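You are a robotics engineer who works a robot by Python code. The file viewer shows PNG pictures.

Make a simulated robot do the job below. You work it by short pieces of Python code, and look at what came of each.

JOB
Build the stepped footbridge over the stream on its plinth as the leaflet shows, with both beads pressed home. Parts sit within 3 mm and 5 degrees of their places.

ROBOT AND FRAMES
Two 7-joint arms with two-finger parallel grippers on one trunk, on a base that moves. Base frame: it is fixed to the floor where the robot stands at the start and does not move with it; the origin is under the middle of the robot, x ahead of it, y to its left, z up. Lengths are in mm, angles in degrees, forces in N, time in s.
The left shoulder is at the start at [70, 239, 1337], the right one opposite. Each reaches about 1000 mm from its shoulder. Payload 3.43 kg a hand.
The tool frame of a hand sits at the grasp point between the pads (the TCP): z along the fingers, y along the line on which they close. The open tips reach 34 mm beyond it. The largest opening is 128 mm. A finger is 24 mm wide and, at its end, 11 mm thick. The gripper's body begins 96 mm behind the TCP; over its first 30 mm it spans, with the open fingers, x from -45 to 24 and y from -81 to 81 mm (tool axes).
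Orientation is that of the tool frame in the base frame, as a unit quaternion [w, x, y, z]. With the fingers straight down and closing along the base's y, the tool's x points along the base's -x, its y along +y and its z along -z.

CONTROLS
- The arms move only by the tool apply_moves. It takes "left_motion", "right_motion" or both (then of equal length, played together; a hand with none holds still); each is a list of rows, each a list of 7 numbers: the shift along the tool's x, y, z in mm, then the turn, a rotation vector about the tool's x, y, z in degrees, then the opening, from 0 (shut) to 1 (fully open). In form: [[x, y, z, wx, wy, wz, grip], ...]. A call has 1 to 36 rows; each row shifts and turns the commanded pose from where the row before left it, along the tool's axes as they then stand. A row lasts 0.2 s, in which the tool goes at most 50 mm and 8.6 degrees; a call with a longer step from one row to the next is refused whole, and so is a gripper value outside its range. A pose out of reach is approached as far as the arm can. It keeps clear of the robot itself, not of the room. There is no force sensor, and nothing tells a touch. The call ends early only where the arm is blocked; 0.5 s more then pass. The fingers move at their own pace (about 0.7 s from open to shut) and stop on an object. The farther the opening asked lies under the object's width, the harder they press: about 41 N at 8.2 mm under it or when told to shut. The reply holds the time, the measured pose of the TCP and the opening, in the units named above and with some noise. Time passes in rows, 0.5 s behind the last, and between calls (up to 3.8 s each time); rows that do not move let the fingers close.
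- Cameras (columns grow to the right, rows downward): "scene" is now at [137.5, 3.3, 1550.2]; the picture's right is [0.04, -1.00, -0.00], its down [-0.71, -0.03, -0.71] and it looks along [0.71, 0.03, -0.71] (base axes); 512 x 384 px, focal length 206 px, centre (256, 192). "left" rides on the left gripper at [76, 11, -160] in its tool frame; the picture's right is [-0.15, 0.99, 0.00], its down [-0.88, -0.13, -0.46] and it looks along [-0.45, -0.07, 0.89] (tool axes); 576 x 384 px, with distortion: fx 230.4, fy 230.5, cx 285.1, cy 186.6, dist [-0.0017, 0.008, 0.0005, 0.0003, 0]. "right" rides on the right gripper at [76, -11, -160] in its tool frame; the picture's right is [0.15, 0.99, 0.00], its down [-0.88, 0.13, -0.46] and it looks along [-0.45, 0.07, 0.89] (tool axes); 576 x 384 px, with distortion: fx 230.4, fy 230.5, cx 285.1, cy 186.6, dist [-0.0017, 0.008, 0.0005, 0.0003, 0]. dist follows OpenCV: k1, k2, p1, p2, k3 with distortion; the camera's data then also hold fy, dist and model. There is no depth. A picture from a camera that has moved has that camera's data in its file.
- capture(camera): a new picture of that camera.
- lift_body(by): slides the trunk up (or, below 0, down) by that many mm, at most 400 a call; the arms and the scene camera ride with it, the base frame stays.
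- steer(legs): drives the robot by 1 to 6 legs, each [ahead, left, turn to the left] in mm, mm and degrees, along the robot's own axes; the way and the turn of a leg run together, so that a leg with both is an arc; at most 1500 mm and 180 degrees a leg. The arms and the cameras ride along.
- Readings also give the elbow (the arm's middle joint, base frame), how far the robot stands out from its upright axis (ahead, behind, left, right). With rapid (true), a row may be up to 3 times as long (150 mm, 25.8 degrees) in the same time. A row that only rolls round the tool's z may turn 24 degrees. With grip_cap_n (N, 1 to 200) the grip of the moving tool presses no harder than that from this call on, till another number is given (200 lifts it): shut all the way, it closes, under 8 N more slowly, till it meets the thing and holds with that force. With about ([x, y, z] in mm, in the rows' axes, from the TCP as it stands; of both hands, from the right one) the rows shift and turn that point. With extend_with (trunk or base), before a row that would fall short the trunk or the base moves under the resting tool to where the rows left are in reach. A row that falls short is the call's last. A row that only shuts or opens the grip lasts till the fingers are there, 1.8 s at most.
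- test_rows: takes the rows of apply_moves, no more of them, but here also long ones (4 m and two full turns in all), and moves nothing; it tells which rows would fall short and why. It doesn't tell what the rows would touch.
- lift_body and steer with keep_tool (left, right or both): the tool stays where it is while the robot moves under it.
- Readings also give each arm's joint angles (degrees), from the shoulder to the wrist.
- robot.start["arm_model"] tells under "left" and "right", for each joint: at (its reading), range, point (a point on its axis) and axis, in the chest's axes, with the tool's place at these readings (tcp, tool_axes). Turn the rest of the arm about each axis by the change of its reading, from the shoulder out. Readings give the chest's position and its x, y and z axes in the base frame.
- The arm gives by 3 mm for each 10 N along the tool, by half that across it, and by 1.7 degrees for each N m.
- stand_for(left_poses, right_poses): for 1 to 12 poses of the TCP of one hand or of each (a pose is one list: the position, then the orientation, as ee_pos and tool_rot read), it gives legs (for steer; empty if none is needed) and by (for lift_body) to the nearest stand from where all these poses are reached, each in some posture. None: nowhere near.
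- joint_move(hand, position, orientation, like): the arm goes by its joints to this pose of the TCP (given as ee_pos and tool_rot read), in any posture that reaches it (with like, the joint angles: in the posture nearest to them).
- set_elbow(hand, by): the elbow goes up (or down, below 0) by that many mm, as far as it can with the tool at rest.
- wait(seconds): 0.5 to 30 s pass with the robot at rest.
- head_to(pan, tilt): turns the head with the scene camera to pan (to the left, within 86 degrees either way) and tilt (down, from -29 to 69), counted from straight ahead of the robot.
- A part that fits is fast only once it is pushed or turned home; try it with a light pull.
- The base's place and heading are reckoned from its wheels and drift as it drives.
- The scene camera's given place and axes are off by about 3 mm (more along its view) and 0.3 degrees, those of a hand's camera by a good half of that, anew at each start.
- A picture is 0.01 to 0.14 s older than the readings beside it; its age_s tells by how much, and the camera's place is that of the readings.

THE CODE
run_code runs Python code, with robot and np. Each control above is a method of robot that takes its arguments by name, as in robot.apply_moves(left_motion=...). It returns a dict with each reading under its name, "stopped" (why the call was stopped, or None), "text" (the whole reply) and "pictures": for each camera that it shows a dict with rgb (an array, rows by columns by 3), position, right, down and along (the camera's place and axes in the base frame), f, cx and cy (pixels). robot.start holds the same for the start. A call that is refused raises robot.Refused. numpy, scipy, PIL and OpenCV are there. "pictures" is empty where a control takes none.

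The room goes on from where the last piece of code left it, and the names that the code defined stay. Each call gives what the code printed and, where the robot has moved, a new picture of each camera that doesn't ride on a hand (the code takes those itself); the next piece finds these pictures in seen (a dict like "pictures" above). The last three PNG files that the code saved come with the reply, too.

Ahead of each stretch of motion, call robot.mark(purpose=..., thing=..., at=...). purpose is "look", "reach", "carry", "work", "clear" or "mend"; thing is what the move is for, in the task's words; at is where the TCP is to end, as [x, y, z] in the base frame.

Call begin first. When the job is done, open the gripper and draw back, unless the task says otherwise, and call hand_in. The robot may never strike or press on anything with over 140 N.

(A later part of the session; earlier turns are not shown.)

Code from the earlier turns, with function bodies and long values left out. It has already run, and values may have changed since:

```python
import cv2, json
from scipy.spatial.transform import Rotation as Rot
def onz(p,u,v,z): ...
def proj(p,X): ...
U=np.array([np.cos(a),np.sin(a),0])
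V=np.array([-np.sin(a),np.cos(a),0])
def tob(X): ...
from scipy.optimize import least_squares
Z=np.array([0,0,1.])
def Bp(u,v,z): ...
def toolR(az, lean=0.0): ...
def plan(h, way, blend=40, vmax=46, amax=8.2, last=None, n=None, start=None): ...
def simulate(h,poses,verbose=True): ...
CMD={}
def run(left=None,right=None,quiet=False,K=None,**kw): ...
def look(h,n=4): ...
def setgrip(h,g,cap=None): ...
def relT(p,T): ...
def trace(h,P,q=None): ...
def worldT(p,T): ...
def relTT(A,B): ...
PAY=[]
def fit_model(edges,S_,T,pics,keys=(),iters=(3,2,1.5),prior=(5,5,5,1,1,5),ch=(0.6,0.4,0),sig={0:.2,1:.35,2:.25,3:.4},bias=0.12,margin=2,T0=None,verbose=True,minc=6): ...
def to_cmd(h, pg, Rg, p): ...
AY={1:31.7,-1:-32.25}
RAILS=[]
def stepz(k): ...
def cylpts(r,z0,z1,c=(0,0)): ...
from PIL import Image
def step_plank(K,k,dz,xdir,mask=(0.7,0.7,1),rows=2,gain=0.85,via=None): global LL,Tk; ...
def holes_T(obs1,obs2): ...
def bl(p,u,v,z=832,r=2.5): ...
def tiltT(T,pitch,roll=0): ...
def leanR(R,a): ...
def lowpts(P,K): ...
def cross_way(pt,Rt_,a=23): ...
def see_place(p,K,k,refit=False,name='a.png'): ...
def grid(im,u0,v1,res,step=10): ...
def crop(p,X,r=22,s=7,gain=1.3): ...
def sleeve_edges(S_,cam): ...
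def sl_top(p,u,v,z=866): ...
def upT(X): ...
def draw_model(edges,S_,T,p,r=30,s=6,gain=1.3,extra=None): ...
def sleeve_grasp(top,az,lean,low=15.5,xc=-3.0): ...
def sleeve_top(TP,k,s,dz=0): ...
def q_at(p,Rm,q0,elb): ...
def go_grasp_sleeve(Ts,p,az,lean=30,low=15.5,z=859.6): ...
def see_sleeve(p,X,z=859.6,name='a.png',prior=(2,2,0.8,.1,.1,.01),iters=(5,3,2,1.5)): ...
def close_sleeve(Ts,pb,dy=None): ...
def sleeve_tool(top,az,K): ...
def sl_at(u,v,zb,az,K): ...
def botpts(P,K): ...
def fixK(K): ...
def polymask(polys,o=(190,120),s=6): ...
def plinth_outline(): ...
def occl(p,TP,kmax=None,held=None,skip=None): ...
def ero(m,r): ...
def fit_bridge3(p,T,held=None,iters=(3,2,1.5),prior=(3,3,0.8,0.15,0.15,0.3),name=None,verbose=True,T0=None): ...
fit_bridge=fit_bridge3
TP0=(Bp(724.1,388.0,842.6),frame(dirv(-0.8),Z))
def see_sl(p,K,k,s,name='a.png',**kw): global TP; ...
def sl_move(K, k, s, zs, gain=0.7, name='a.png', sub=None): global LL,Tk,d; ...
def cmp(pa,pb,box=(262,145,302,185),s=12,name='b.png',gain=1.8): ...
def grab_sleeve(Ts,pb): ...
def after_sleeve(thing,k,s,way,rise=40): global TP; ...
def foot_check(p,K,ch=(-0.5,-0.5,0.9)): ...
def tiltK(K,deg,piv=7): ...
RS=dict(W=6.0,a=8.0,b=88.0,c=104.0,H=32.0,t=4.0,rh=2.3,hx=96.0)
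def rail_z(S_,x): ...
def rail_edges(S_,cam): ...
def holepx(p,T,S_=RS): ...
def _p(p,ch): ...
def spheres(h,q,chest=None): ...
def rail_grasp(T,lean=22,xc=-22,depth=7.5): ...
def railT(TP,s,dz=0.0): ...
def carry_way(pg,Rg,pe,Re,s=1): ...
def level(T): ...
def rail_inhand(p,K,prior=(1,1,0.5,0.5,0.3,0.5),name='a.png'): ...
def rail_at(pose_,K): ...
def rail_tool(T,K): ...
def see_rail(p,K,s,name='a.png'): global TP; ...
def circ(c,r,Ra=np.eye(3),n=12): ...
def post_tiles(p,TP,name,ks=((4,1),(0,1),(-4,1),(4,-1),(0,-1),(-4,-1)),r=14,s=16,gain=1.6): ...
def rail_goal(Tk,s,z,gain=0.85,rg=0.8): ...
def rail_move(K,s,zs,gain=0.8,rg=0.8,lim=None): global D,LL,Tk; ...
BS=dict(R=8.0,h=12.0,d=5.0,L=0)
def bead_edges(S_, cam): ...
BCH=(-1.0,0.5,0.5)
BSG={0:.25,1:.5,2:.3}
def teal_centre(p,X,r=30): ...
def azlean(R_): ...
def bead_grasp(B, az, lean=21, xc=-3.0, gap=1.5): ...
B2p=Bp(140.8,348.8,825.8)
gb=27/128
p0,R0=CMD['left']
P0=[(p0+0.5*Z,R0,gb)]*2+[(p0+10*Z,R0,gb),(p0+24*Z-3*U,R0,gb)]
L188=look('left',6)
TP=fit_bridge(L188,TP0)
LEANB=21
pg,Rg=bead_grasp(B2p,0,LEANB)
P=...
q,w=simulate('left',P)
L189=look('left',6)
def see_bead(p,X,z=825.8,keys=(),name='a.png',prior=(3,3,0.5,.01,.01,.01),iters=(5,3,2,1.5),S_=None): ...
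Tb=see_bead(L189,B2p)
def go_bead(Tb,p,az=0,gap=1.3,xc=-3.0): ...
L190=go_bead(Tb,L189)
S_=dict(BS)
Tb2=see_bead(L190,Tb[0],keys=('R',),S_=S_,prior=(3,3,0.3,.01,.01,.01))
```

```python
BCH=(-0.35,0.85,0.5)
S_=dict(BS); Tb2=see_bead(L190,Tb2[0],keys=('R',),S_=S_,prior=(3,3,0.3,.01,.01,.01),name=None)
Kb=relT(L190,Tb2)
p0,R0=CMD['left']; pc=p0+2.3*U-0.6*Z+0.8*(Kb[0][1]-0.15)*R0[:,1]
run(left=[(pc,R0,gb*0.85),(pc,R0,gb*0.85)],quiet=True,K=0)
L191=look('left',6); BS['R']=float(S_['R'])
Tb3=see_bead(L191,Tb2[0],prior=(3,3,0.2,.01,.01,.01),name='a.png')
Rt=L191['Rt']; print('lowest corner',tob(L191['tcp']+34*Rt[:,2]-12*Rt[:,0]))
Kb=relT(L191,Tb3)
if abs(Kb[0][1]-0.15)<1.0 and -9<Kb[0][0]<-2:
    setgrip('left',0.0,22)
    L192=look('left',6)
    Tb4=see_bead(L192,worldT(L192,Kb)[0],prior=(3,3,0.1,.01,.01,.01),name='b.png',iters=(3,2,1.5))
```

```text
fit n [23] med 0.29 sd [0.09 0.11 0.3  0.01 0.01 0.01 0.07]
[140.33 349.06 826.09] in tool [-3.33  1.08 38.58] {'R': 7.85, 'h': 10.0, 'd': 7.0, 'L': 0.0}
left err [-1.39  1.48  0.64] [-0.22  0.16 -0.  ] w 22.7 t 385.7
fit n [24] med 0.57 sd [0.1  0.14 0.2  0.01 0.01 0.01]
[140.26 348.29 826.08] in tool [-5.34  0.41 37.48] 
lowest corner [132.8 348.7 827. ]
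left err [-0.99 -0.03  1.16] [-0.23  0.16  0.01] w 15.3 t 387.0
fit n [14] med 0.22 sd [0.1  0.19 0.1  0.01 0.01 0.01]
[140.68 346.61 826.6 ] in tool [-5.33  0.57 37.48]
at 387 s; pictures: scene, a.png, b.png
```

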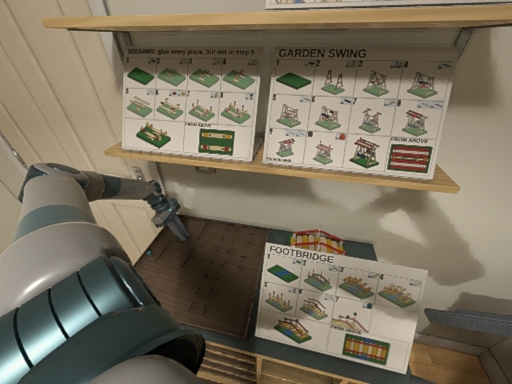

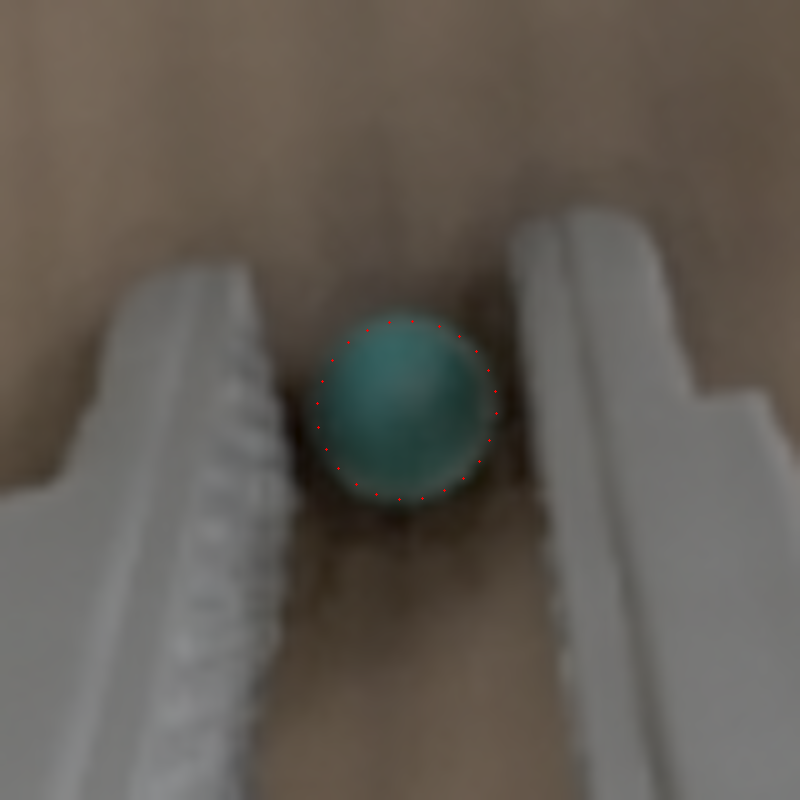

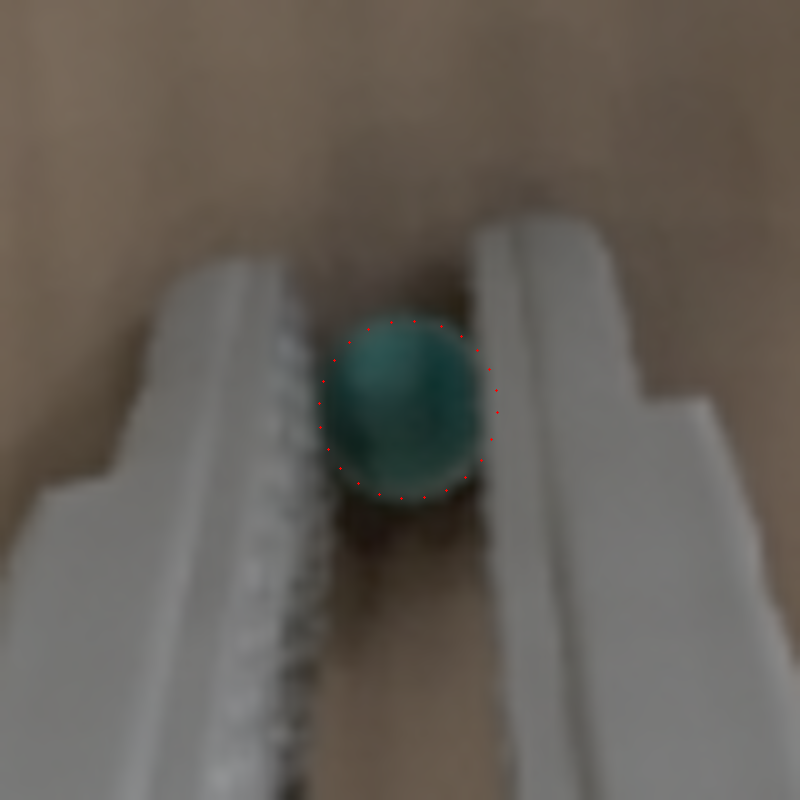

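```python
BS['R']=8.0
KB=(np.array([-5.33,0.2,37.5]),relT(L192,Tb4)[1]); print(azlean(L192['Rt']))
def bead_tool(B,az,K):
    # tool pose that holds the bead upright with its underside at B
    R0_=toolR(az,LEANB); up=R0_@K[1][:,2]; ax=np.cross(up,Z); R_=Rot.from_rotvec(ax).as_matrix()@R0_
    return B-R_@K[0],R_
def tipW(TP,s,dz=0): return TP[0]+TP[1]@np.array([0,AY[s],stepz(0)+50+dz])
pe,Re=bead_tool(tipW(TP0,1,5)-15*U-4*V,-0.8,KB); print(tob(pe),azlean(Re))
p0,R0=CMD['left']; PAY[:]=[]
P=plan('left',[(p0+30*Z+5*U,R0,0),(Bp(290,335,910),R0,0),(Bp(470,350,945),Re,0),(Bp(600,392,972),Re,0),(pe,Re,0)],blend=40,last=8)
q=trace('left',P)
```

```text
(np.float64(-0.0), np.float64(20.8))
[701.2 416.2 978.5] (np.float64(-0.8), np.float64(20.8))
0 [137. 347. 880.] [   4.   89.  -44.   70.  -49.   53. -101.]  [  56.   73. 1303.] {'shelf': (35, 'fore')}
1 [169. 345. 895.] [  4.  91. -44.  77. -51.  50. -95.]  [  55.   73. 1319.] {'shelf': (23, 'fore')}
2 [211. 341. 901.] [  5.  91. -42.  83. -58.  49. -85.]  [  55.   74. 1320.] {'shelf': (22, 'fore')}
3 [253. 338. 906.] [  7.  90. -41.  89. -65.  49. -76.]  [  56.   75. 1313.] {'shelf': (23, 'fore')}
4 [296. 337. 912.] [ 10.  87. -39.  94. -73.  51. -66.]  [  60.   79. 1297.] {'shelf': (25, 'fore')}
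5 [338. 339. 919.] [ 15.  83. -38.  97. -81.  55. -57.]  [  68.   85. 1274.] {'shelf': (27, 'fore')}
6 [380. 342. 927.] [ 20.  79. -38.  99. -87.  60. -51.]  [  82.   96. 1248.] {'shelf': (29, 'fore')}
7 [422. 346. 936.] [ 25.  74. -39. 100. -92.  65. -45.]  [ 101.  110. 1223.] {'shelf': (32, 'fore')}
8 [463. 351. 944.] [ 30.  69. -39. 101. -96.  70. -40.]  [ 126.  126. 1200.] {'shelf': (35, 'fore')}
9 [504. 361. 952.] [ 35.  64. -41.  99. -99.  74. -37.]  [ 158.  145. 1181.] {'shelf': (37, 'fore')}
10 [544. 374. 960.] [  40.   59.  -42.   97. -101.   78.  -35.]  [ 193.  164. 1167.] {'shelf': (29, 'wrist'), 'wall': (57, 'body')}
11 [584. 387. 968.] [  45.   54.  -44.   93. -103.   80.  -33.]  [ 231.  182. 1158.] {'shelf': (21, 'wrist'), 'wall': (45, 'body')}
12 [625. 398. 973.] [  48.   49.  -45.   89. -105.   82.  -32.]  [ 270.  197. 1153.] {'shelf': (16, 'wrist'), 'wall': (33, 'body')}
13 [661. 407. 976.] [  51.   44.  -47.   85. -107.   83.  -32.]  [ 305.  208. 1151.] {'shelf': (14, 'wrist'), 'wall': (25, 'body')}
14 [682. 412. 977.] [  53.   41.  -47.   83. -108.   83.  -32.]  [ 326.  213. 1151.] {'shelf': (13, 'wrist'), 'wall': (20, 'body')}
15 [694. 414. 978.] [  54.   40.  -48.   81. -108.   84.  -32.]  [ 338.  216. 1151.] {'shelf': (12, 'wrist'), 'wall': (17, 'body')}
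16 [701. 416. 979.] [  55.   39.  -48.   80. -109.   84.  -32.]  [ 345.  217. 1151.] {'shelf': (11, 'wrist'), 'wall': (15, 'body')}
at 387 s; pictures: none, as the robot has not moved
```

```python
robot.mark(purpose='carry',thing='teal bead',at=list(map(float,bead_tool(tipW(TP0,1,-7.5),-0.8,KB)[0])))
run(left=P+[P[-1]])
L193=look('left',6)
BP=cylpts(8.3,0,15)
def see_bd(p,K,s,name='a.png',r=45):
    global TP
    Tk=worldT(p,K); TP=fit_bridge(p,TP,held=(Tk,[BP]))
    rel=relTT(TP,Tk); d=rel[0]-np.array([0,AY[s],stepz(0)+50])
    with np.printoptions(precision=2,suppress=True): print('underside off the tip',d,'tilt',np.degrees(rel[1][:2,2]),'tcp',tob(p['tcp']),'w',p['w'])
    ex=np.vstack([tipW(TP,s)[None],mptsW(railT(TP,s))])
    Image.fromarray(draw_model(bead_edges,BS,Tk,p,r=r,s=900//(2*r),gain=1.4,extra=ex)).save(name)
    return Tk,d
def mptsW(T): return np.array([[x,y,rail_z(RS,x)] for x in(-48,-38,-28,-18,-8,0,8,18,28,38,48) for y in(-6,6)])@T[1].T+T[0]
TP=TP0; Tk,d=see_bd(L193,KB,1)
post_tiles(L193,TP,'c.png')
Image.fromarray(cv2.resize(L193['rgb'][:270,160:460],None,fx=4,fy=4,interpolation=cv2.INTER_CUBIC)).save('b.png')
```

```text
left err [-1.89 -0.12 -1.32] [ 0.04  0.25 -0.23] w 15.3 t 391.9
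left tcp [700.1 416.1 977.7] tips [712.1 415.8 945.9] w 15.3 q [  54.   39.  -46.   81. -110.   85.  -32.] elbow [ 348.  215. 1146.] {'shelf': (12, 'wrist'), 'leaf': (126, 'fore'), 'wall': (16, 'body'), 'glue': (170, 'finger'), 'bench': (186, 'body')}
bridge n [97  0 12 13  2 19  0  0  1  1] med 0.29 [723.74 387.32 842.31] dir -0.77 pitch 0.27 roll 0.02 sd [0.1  0.08 0.26 0.05]
underside off the tip [-16.18  -3.65   4.  ] tilt [ 0.52 -0.02] tcp [699.29 416.05 977.22] w 15.3
at 392 s; pictures: scene, a.png, c.png, b.png
```

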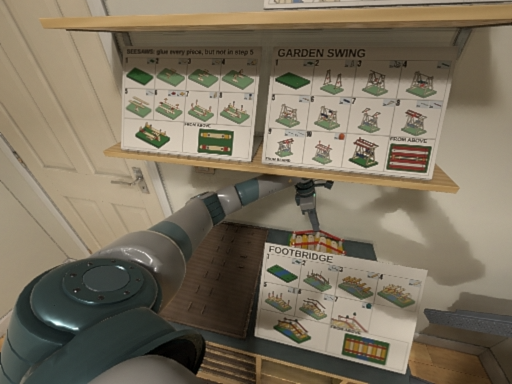

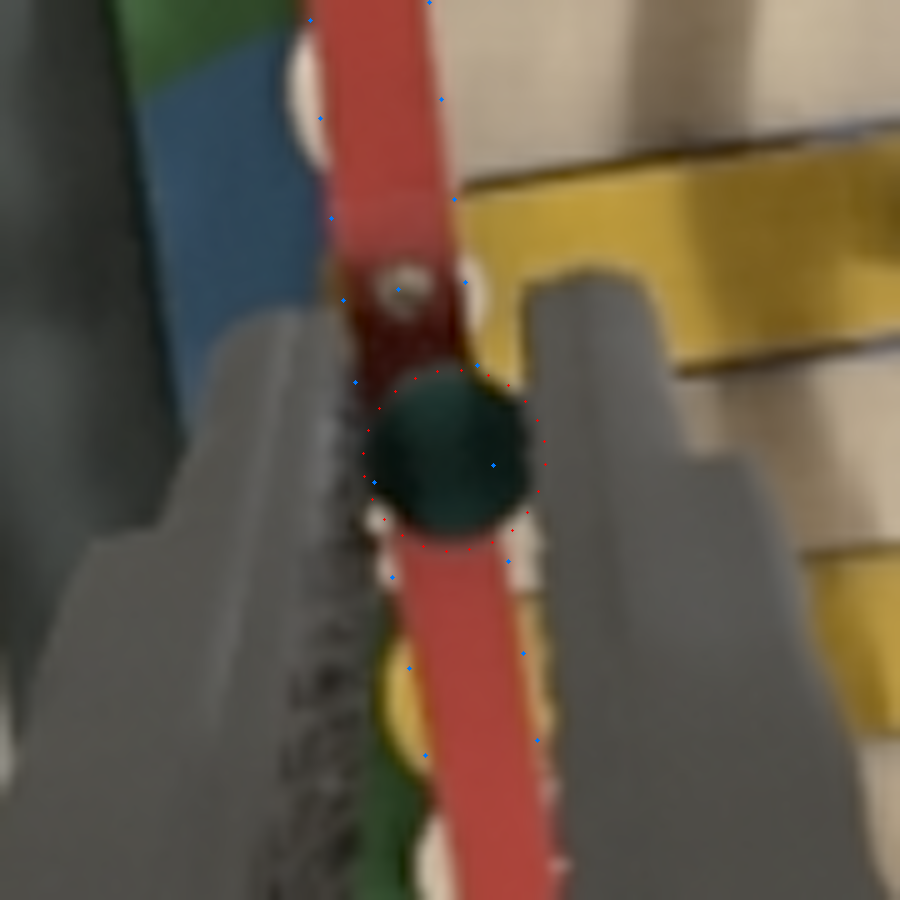

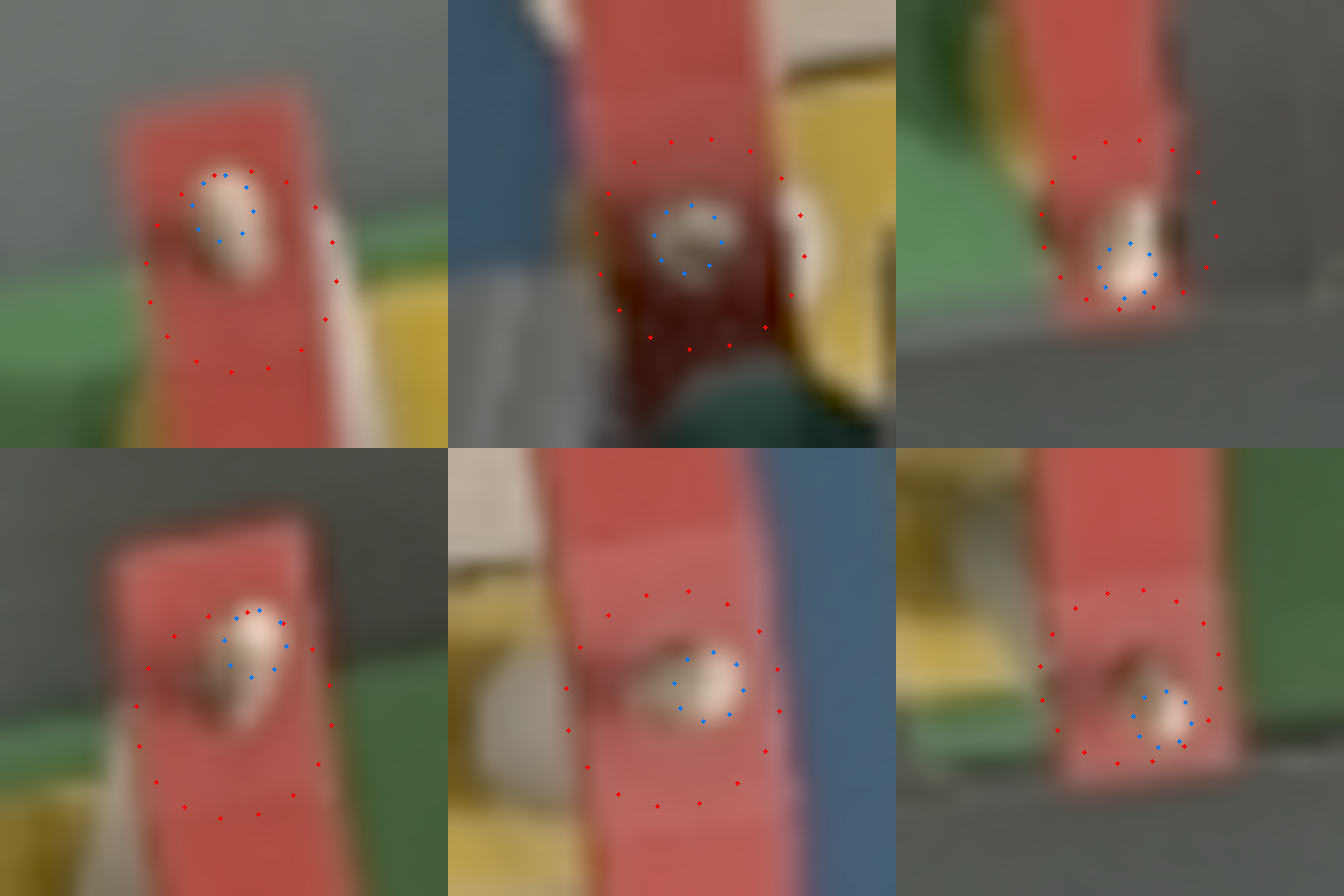

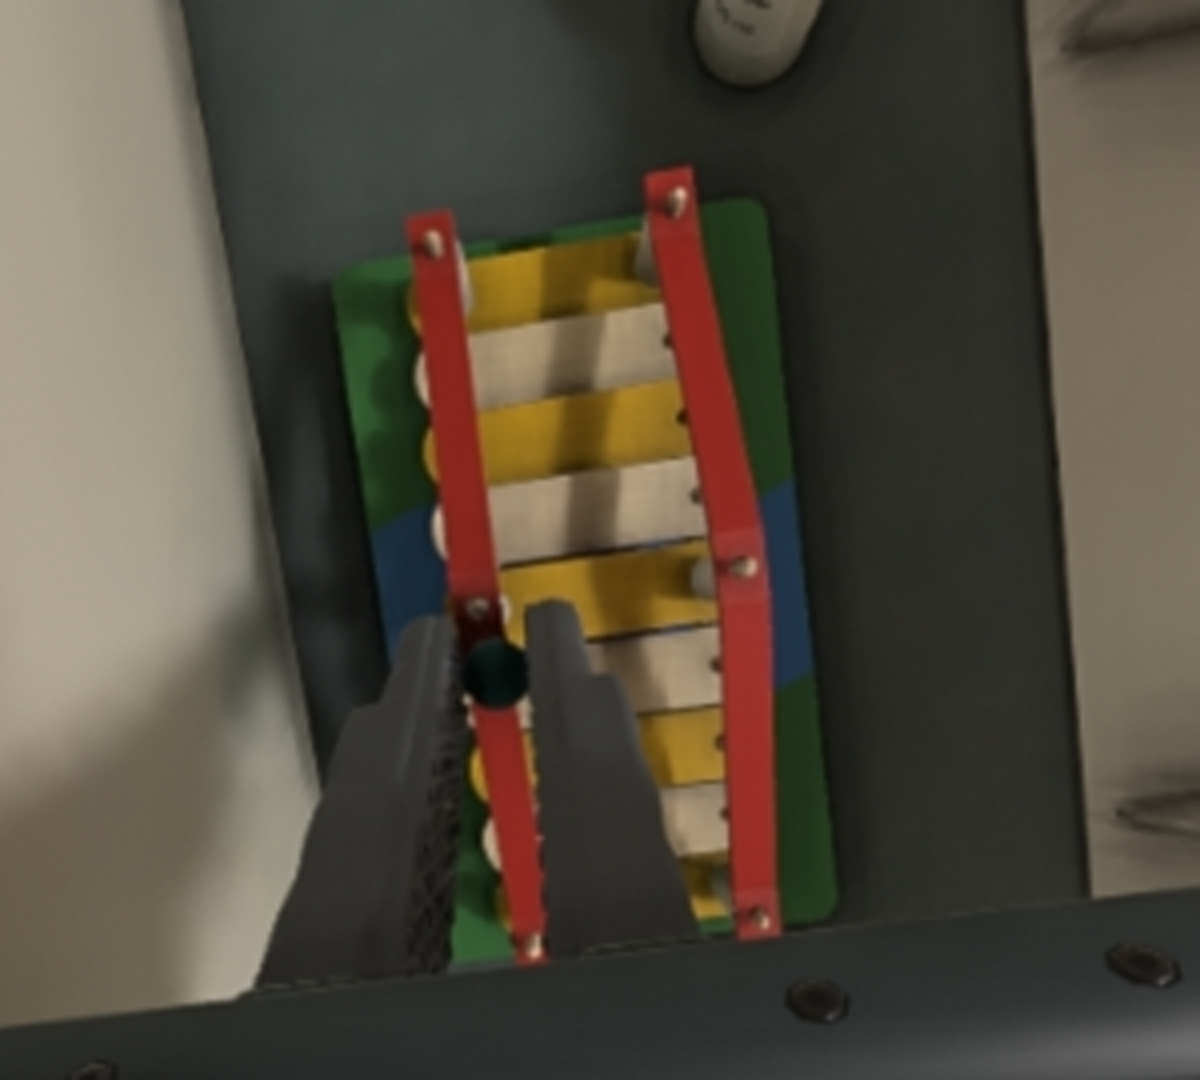

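```python
KB=(KB[0]+np.array([0.2,-0.05,0.07]),KB[1]); Tk,d=see_bd(L193,KB,1)
def bd_move(K,s,zs,gain=0.8,fr=None,g=0.0,extra=np.zeros(3),**kw):
    global Tk,d,LL
    p0,R0=CMD['left']; lat=-gain*(TP[1][:,:2]@d[:2]); lat-=(lat@Z)*Z
    fr=[1]*len(zs) if fr is None else fr
    P=[(p0+f_*(lat+extra)+(z-d[2])*Z,R0,g) for z,f_ in zip(zs,fr)]
    run(left=P,quiet=True,K=0,**kw)
    LL=look('left',6); Tk,d=see_bd(LL,K,s)
    return LL
L194=bd_move(KB,1,[3.9,3.4,2.4,1.6,1.5],gain=0.98,fr=[0.4,0.75,0.95,1,1])
post_tiles(L194,TP,'c.png')
```

```text
bridge n [97  0 12 13  2 19  0  0  1  1] med 0.29 [723.74 387.32 842.31] dir -0.77 pitch 0.27 roll 0.02 sd [0.1  0.08 0.26 0.05]
underside off the tip [-15.97  -3.6    4.  ] tilt [ 0.52 -0.02] tcp [699.29 416.05 977.22] w 15.3
left err [ 0.95  0.3  -0.14] [ 0.01  0.1  -0.06] w 15.3 t 393.1
bridge n [87  0 15 15  4 14  0  2  3] med 0.3 [725.06 387.78 842.07] dir -0.71 pitch 0.26 roll -0.02 sd [0.09 0.08 0.27 0.05]
underside off the tip [ 0.09 -0.24  2.07] tilt [ 0.51 -0.05] tcp [716.69 419.71 975.1 ] w 15.3
at 393 s; pictures: scene, a.png, c.png
```

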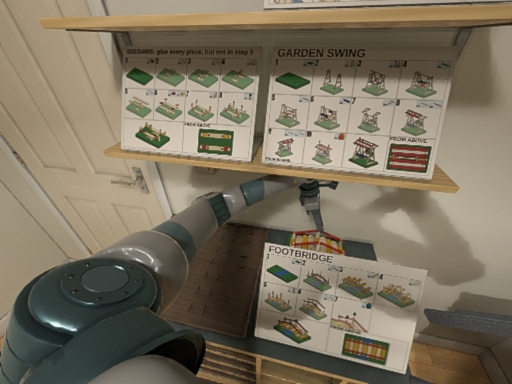

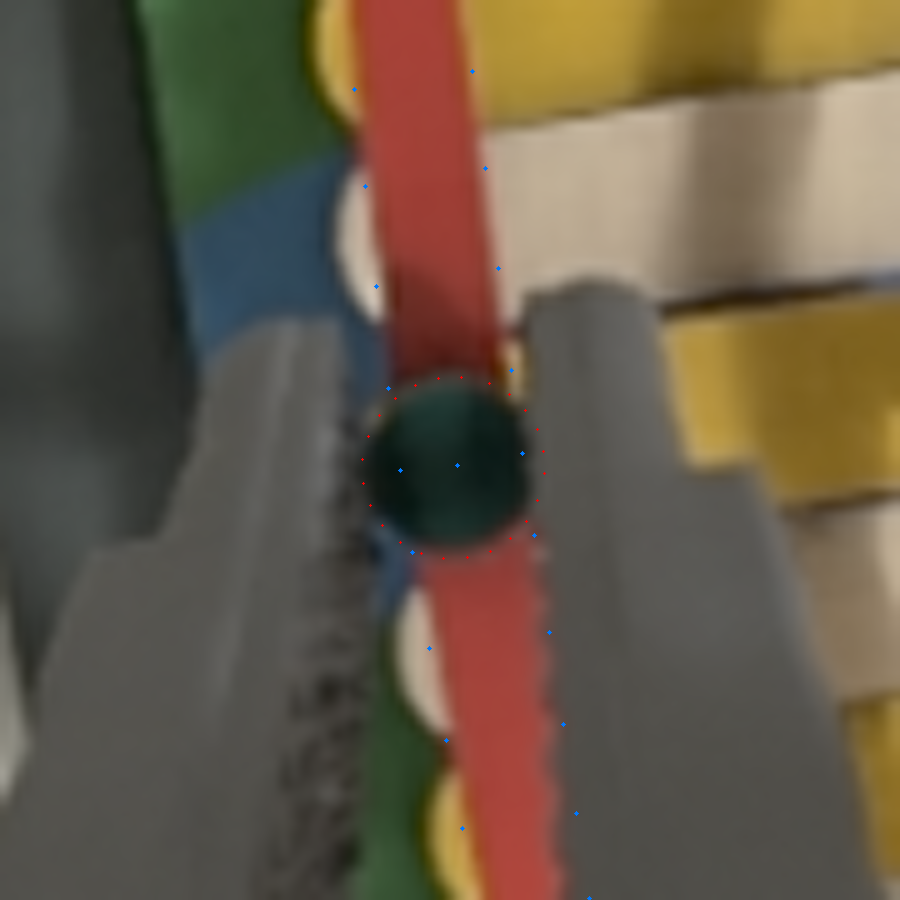

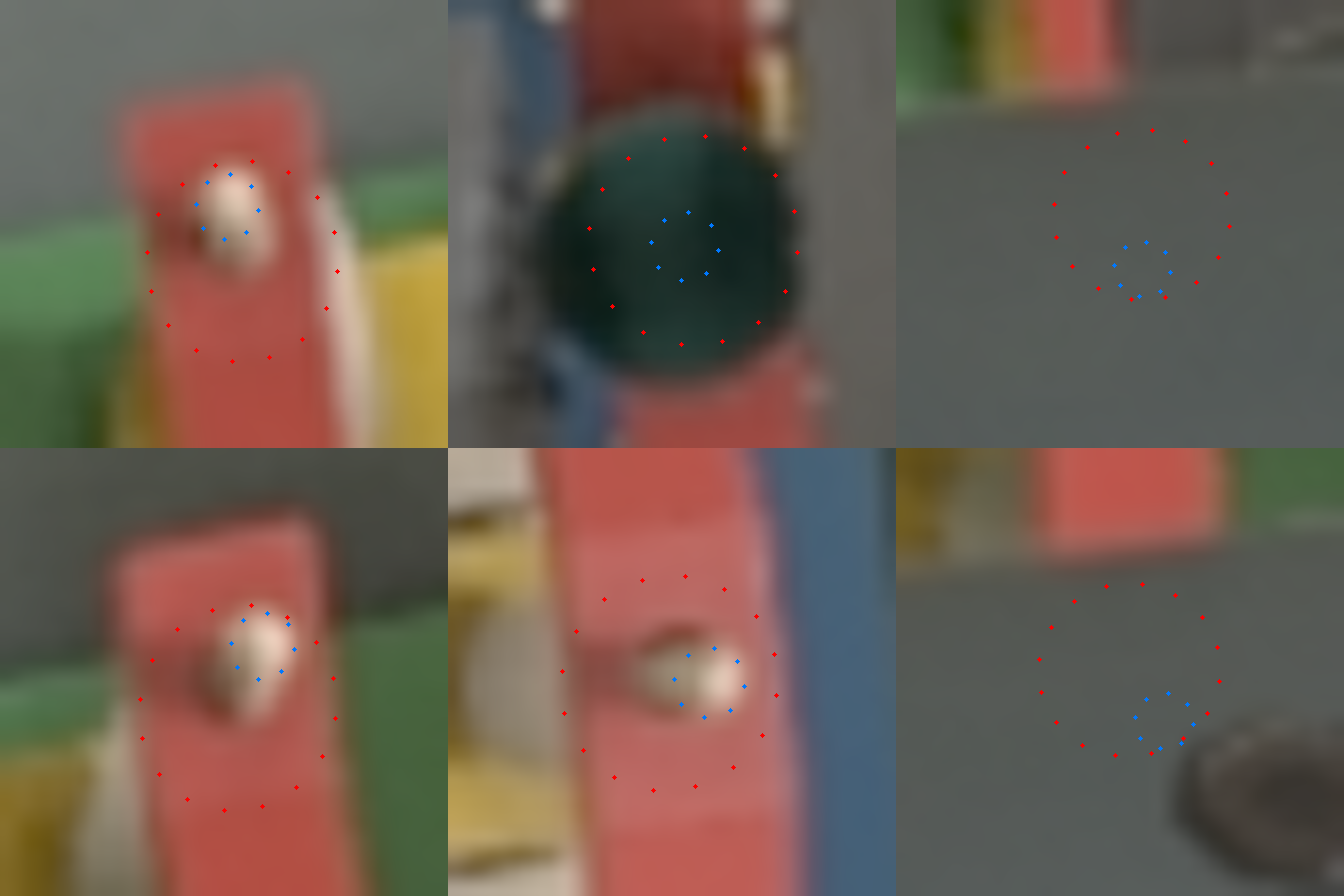

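```python
L195=bd_move(KB,1,[0.8,-0.5,-1.8,-3.0],gain=0.3)
Image.fromarray(np.hstack([crop(p,worldT(p,KB)[0],22,14,1.6)[0] for p in(L194,L195)])).save('b.png')
```

```text
left err [-0.45 -0.55  0.13] [ 0.02  0.11 -0.06] w 15.3 t 394.3
bridge n [89  0 13 15  3 14  0  1  2  1] med 0.33 [723.92 387.21 842.06] dir -0.72 pitch 0.26 roll 0.02 sd [0.09 0.08 0.26 0.05]
underside off the tip [-0.23 -0.38 -2.74] tilt [ 0.52 -0.02] tcp [715.27 418.94 970.3 ] w 15.3
at 394 s; pictures: scene, a.png, b.png
```

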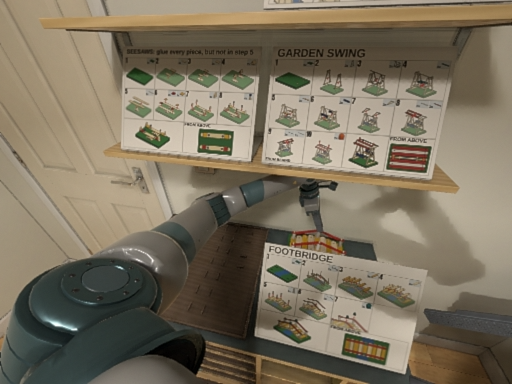

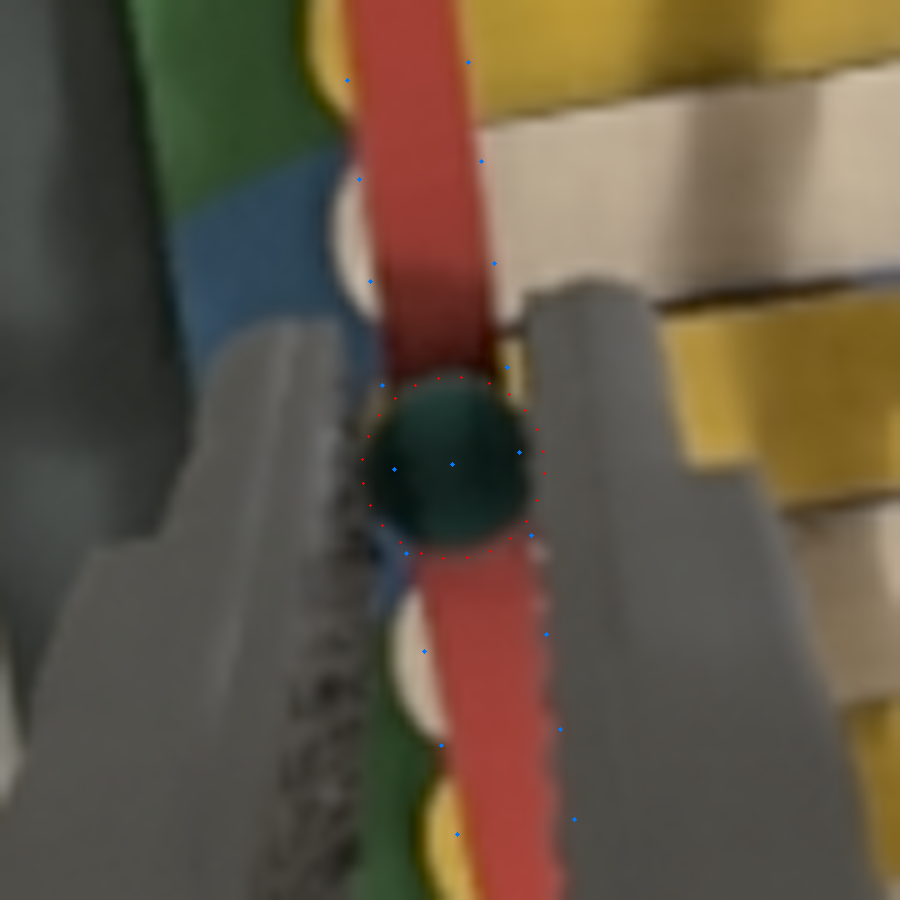

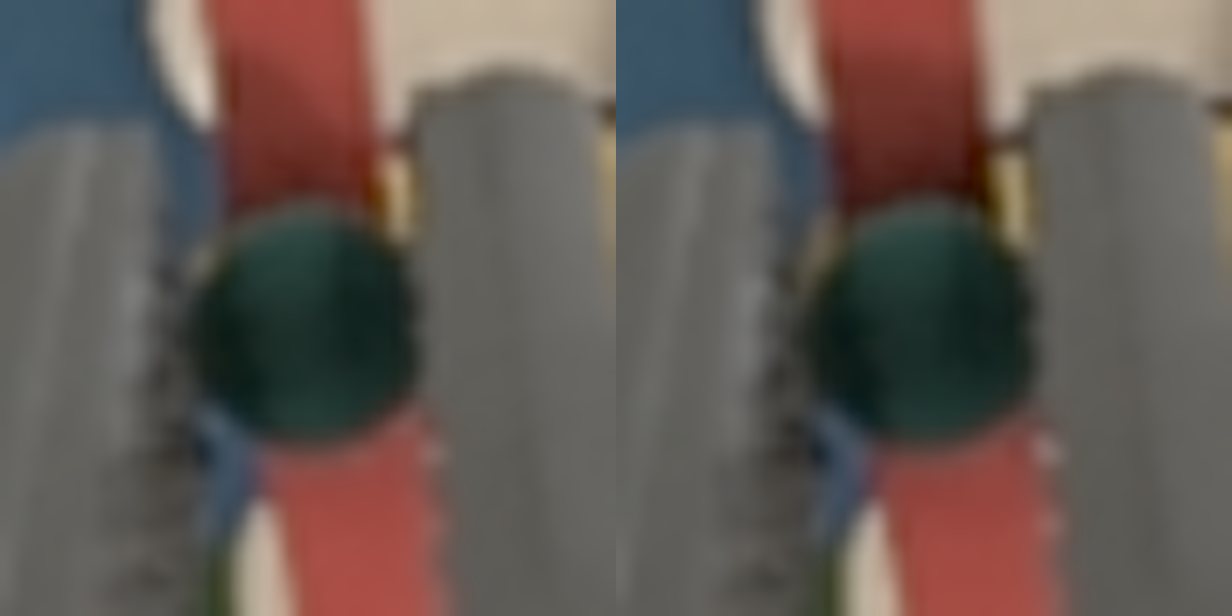

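```python
robot.mark(purpose='work',thing='teal bead (press home)',at=list(map(float,bead_tool(tipW(TP0,1,-8),-0.8,KB)[0])))
C0=CMD['left']; d0=d.copy()
def press_to(zs,seat=-8.0,lat=np.zeros(3),**kw):
    global LL,Tk,d
    p0,R0=C0
    P=[(p0+lat+(z-d0[2])*Z+0.18*max(0,seat-z)*U,R0,0.0) for z in zs]
    run(left=P,quiet=True,K=0,**kw)
    LL=look('left',8); Tk,d=see_bd(LL,KB,SIDE); print('commanded',zs[-1],'gives',round(d[2]-zs[-1],2))
    return LL
SIDE=1; lat=0.15*U+0.2*V
L196=press_to([-3.5,-5,-6.5,-8,-9.5,-11,-12.5,-12.5],lat=lat,grip_cap_n=200)
Image.fromarray(np.hstack([crop(p,worldT(p,KB)[0],22,14,1.6)[0] for p in(L195,L196)])).save('b.png')
```

```text
left err [-1.13  1.11  4.34] [ 0.03 -0.    0.02] w 14.4 t 395.9
bridge n [87  0 12 15  5 15  0  1  1] med 0.34 [724.03 388.26 842.64] dir -0.72 pitch 0.26 roll -0.08 sd [0.08 0.08 0.25 0.05]
underside off the tip [-0.02  0.31 -8.8 ] tilt [ 0.41 -0.13] tcp [715.55 420.8  964.75] w 14.4
commanded -12.5 gives 3.7
at 396 s; pictures: scene, a.png, b.png
```

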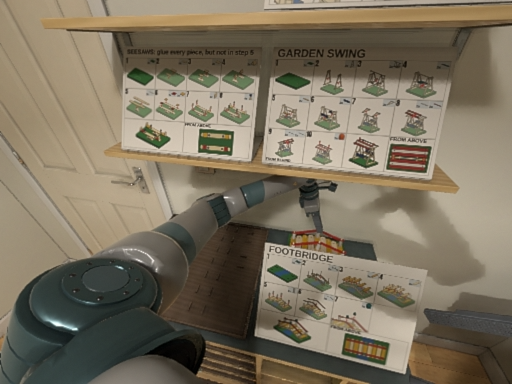

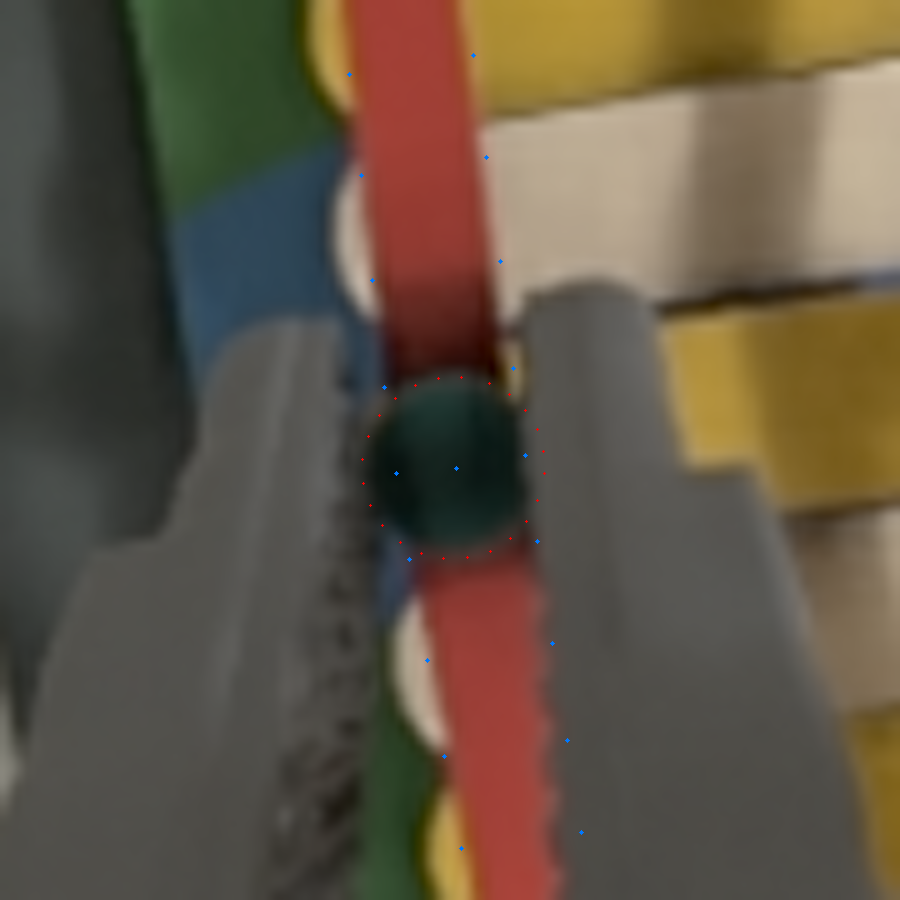

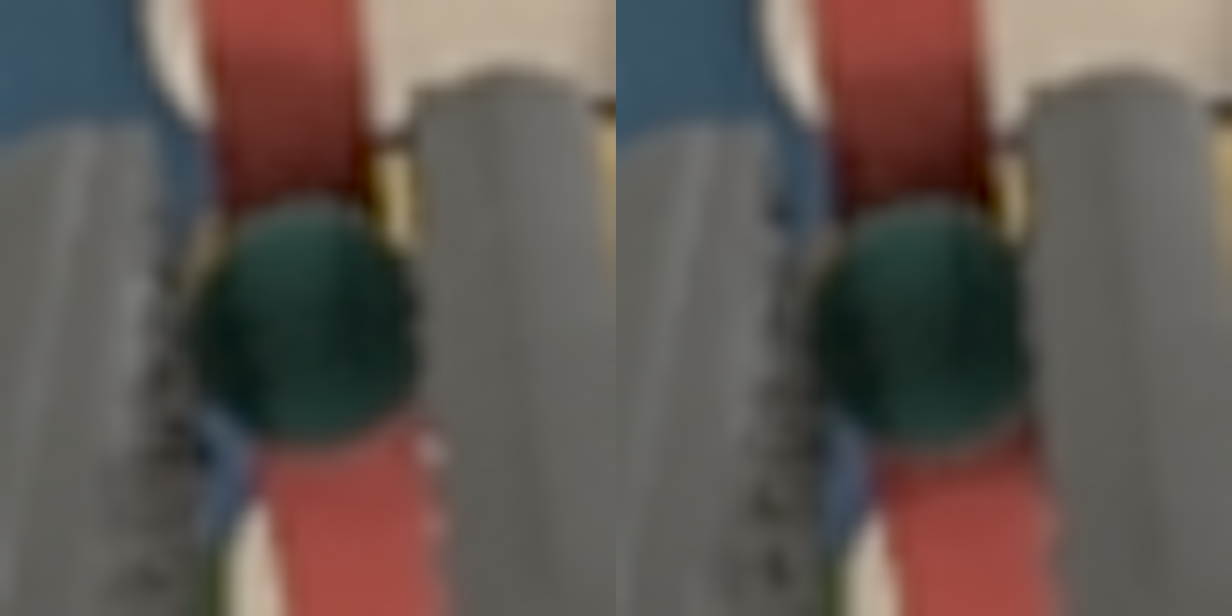

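```python
L197=press_to([-14,-15.5,-16.8,-16.8],seat=-8.8,lat=lat-0.3*V)
Image.fromarray(np.hstack([crop(p,worldT(p,KB)[0],22,14,1.6)[0] for p in(L196,L197)])).save('b.png')
```

```text
left err [-1.04  0.68  8.62] [ 0.24 -0.03 -0.01] w 14.4 t 396.8
bridge n [88  0 14 15  3 15  0  2  3] med 0.31 [724.39 387.56 842.54] dir -0.74 pitch 0.22 roll -0.03 sd [0.08 0.08 0.25 0.05]
underside off the tip [ 0.28  0.49 -8.75] tilt [ 0.35 -0.29] tcp [716.27 420.07 964.73] w 14.4
commanded -16.8 gives 8.05
at 397 s; pictures: scene, a.png, b.png
```

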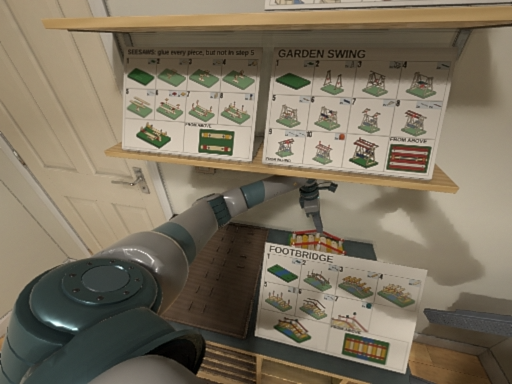

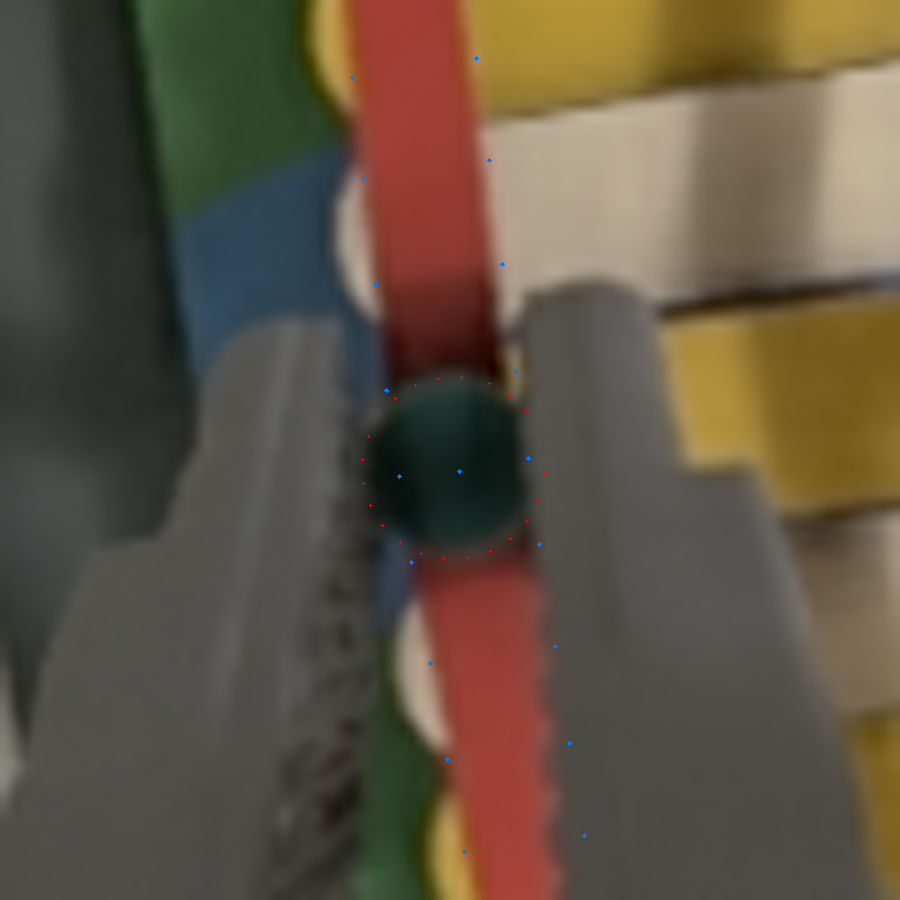

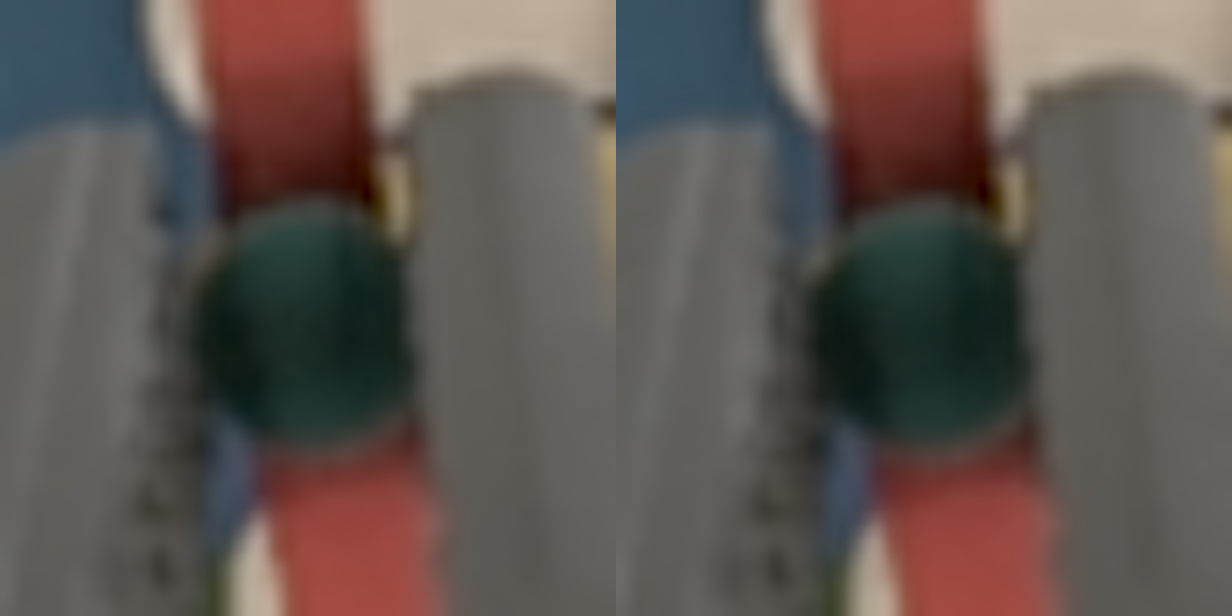

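```python
robot.mark(purpose='work',thing='teal bead (light pull to try it)',at=list(map(float,bead_tool(tipW(TP0,1,-6.5),-0.8,KB)[0])))
L198=press_to([-13.5,-10.5,-8.2,-6.7,-6.7],seat=-8.8,lat=lat-0.3*V)
def shift(pa,pb,X,r=9):
    a=proj(pa,X[None])[0]; x,y=int(round(a[0])),int(round(a[1]))
    A=pa['rgbf'][y-r:y+r+1,x-r:x+r+1].astype(np.float64)
    from scipy.ndimage import map_coordinates as mc
    yy,xx=np.mgrid[y-r:y+r+1,x-r:x+r+1].astype(float)
    def f(t): return np.concatenate([(mc(pb['rgbf'][...,c].astype(float),[yy+t[1],xx+t[0]],order=3)*t[2]-A[...,c]).ravel() for c in range(3)])
    return least_squares(f,[0,0,1.]).x[:2].round(2)
def shifts(pa,pb):
    T=fit_bridge(pa,TP0,held=(worldT(pa,KB),[BP]),verbose=False); W=lambda *a:T[0]+T[1]@np.array(a,float)
    for nm,X,r in(('far rail end',W(99,AY[1],54),6),('near rail end',W(99,AY[-1],54),6),('near rail top',W(0,AY[-1],88),6),('far rail top',W(0,AY[1],88),6),('plinth corner far',W(108,58,0),7),('plinth corner near',W(108,-58,0),7)):
        a=proj(pa,X[None])[0]; print(nm,a.round(),'moved',shift(pa,pb,X,r),'2 mm farther would be',(proj(pa,(X-2*Z)[None])[0]-a).round(2))
shifts(L196,L198)
```

```text
left err [ 0.35 -1.   -0.32] [ 0.13  0.22 -0.07] w 14.4 t 398.1
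bridge n [88  0 12 13  3 14  0  1] med 0.26 [723.93 386.98 842.68] dir -0.73 pitch 0.19 roll 0.01 sd [0.08 0.09 0.26 0.06]
underside off the tip [ 0.5  -0.63 -7.79] tilt [ 0.55 -0.13] tcp [716.22 418.39 965.89] w 14.4
commanded -6.7 gives -1.09
far rail end [273.  70.] moved [-0.3  0.4] 2 mm farther would be [0.2 0.8]
near rail end [336.  59.] moved [-1.1  0.9] 2 mm farther would be [-0.3  0.9]
near rail top [355. 158.] moved [-1.   0.5] 2 mm farther would be [-0.6  0. ]
far rail top [285. 168.] moved [0.  0.3] 2 mm farther would be [ 0.1 -0.1]
plinth corner far [255.  82.] moved [-0.5  0.4] 2 mm farther would be [0.3 0.5]
plinth corner near [349.  67.] moved [-0.7  0.6] 2 mm farther would be [-0.4  0.7]
at 398 s; pictures: scene, a.png
```

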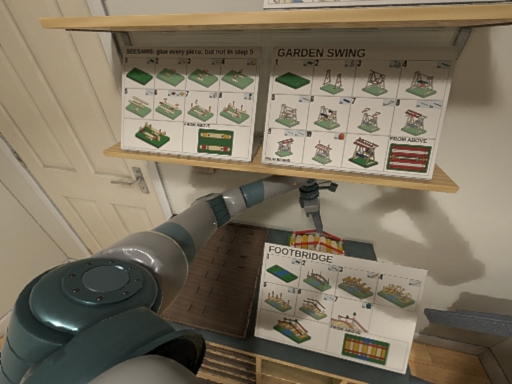

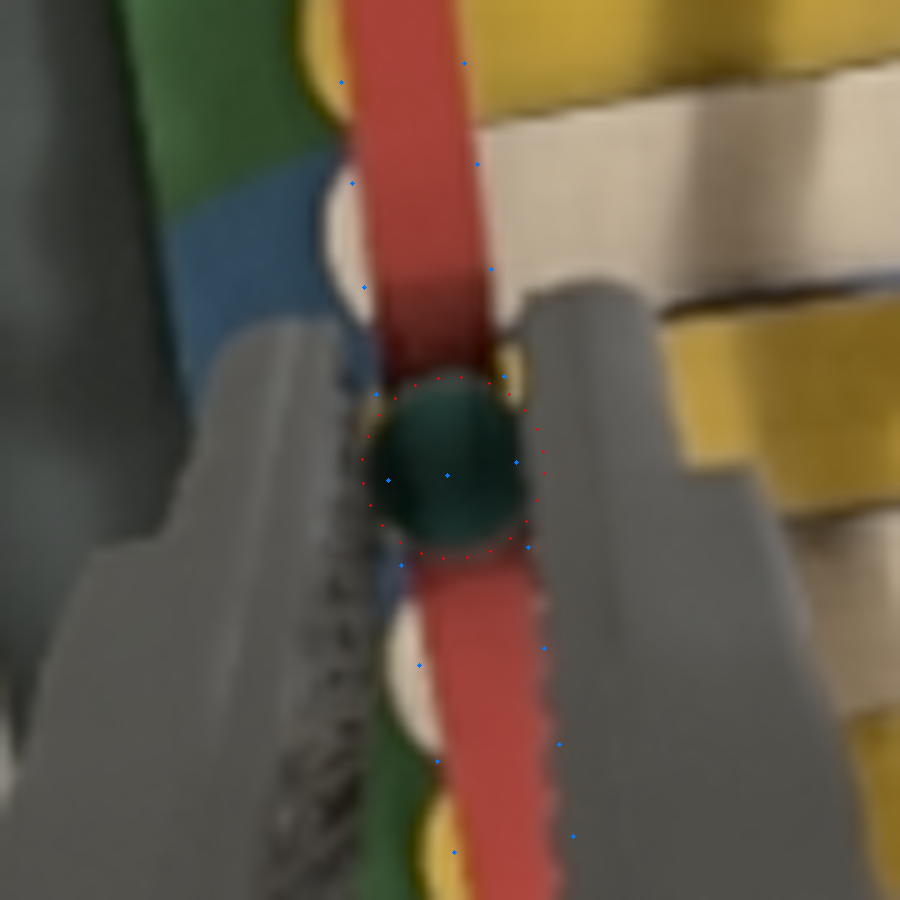

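```python
L199=press_to([-5.5,-4.5,-4.5],seat=-8.8,lat=lat+0.2*V-0.3*U)
shifts(L196,L199)
Image.fromarray(np.hstack([cv2.resize(p['rgb'][45:200,235:375],None,fx=5,fy=5,interpolation=cv2.INTER_CUBIC) for p in(L196,L199)])).save('b.png')
```

```text
left err [ 0.13 -0.23 -0.08] [ 0.02  0.1  -0.09] w 14.4 t 398.7
bridge n [88  0 12 15  5 15  0  1  1] med 0.28 [724.11 387.35 843.4 ] dir -0.77 pitch 0.23 roll -0.10 sd [0.08 0.08 0.25 0.05]
underside off the tip [-0.08  0.02 -5.99] tilt [ 0.48 -0.14] tcp [715.71 419.66 968.33] w 14.4
commanded -4.5 gives -1.49
far rail end [273.  70.] moved [-0.1  0.1] 2 mm farther would be [0.2 0.8]
near rail end [336.  59.] moved [-0.4  0.9] 2 mm farther would be [-0.3  0.9]
near rail top [355. 158.] moved [-0.3 -0.1] 2 mm farther would be [-0.6  0. ]
far rail top [285. 168.] moved [0.  0.3] 2 mm farther would be [ 0.1 -0.1]
plinth corner far [255.  82.] moved [-0.5  0.6] 2 mm farther would be [0.3 0.5]
plinth corner near [349.  67.] moved [0.2 0.8] 2 mm farther would be [-0.4  0.7]
at 399 s; pictures: scene, a.png, b.png
```

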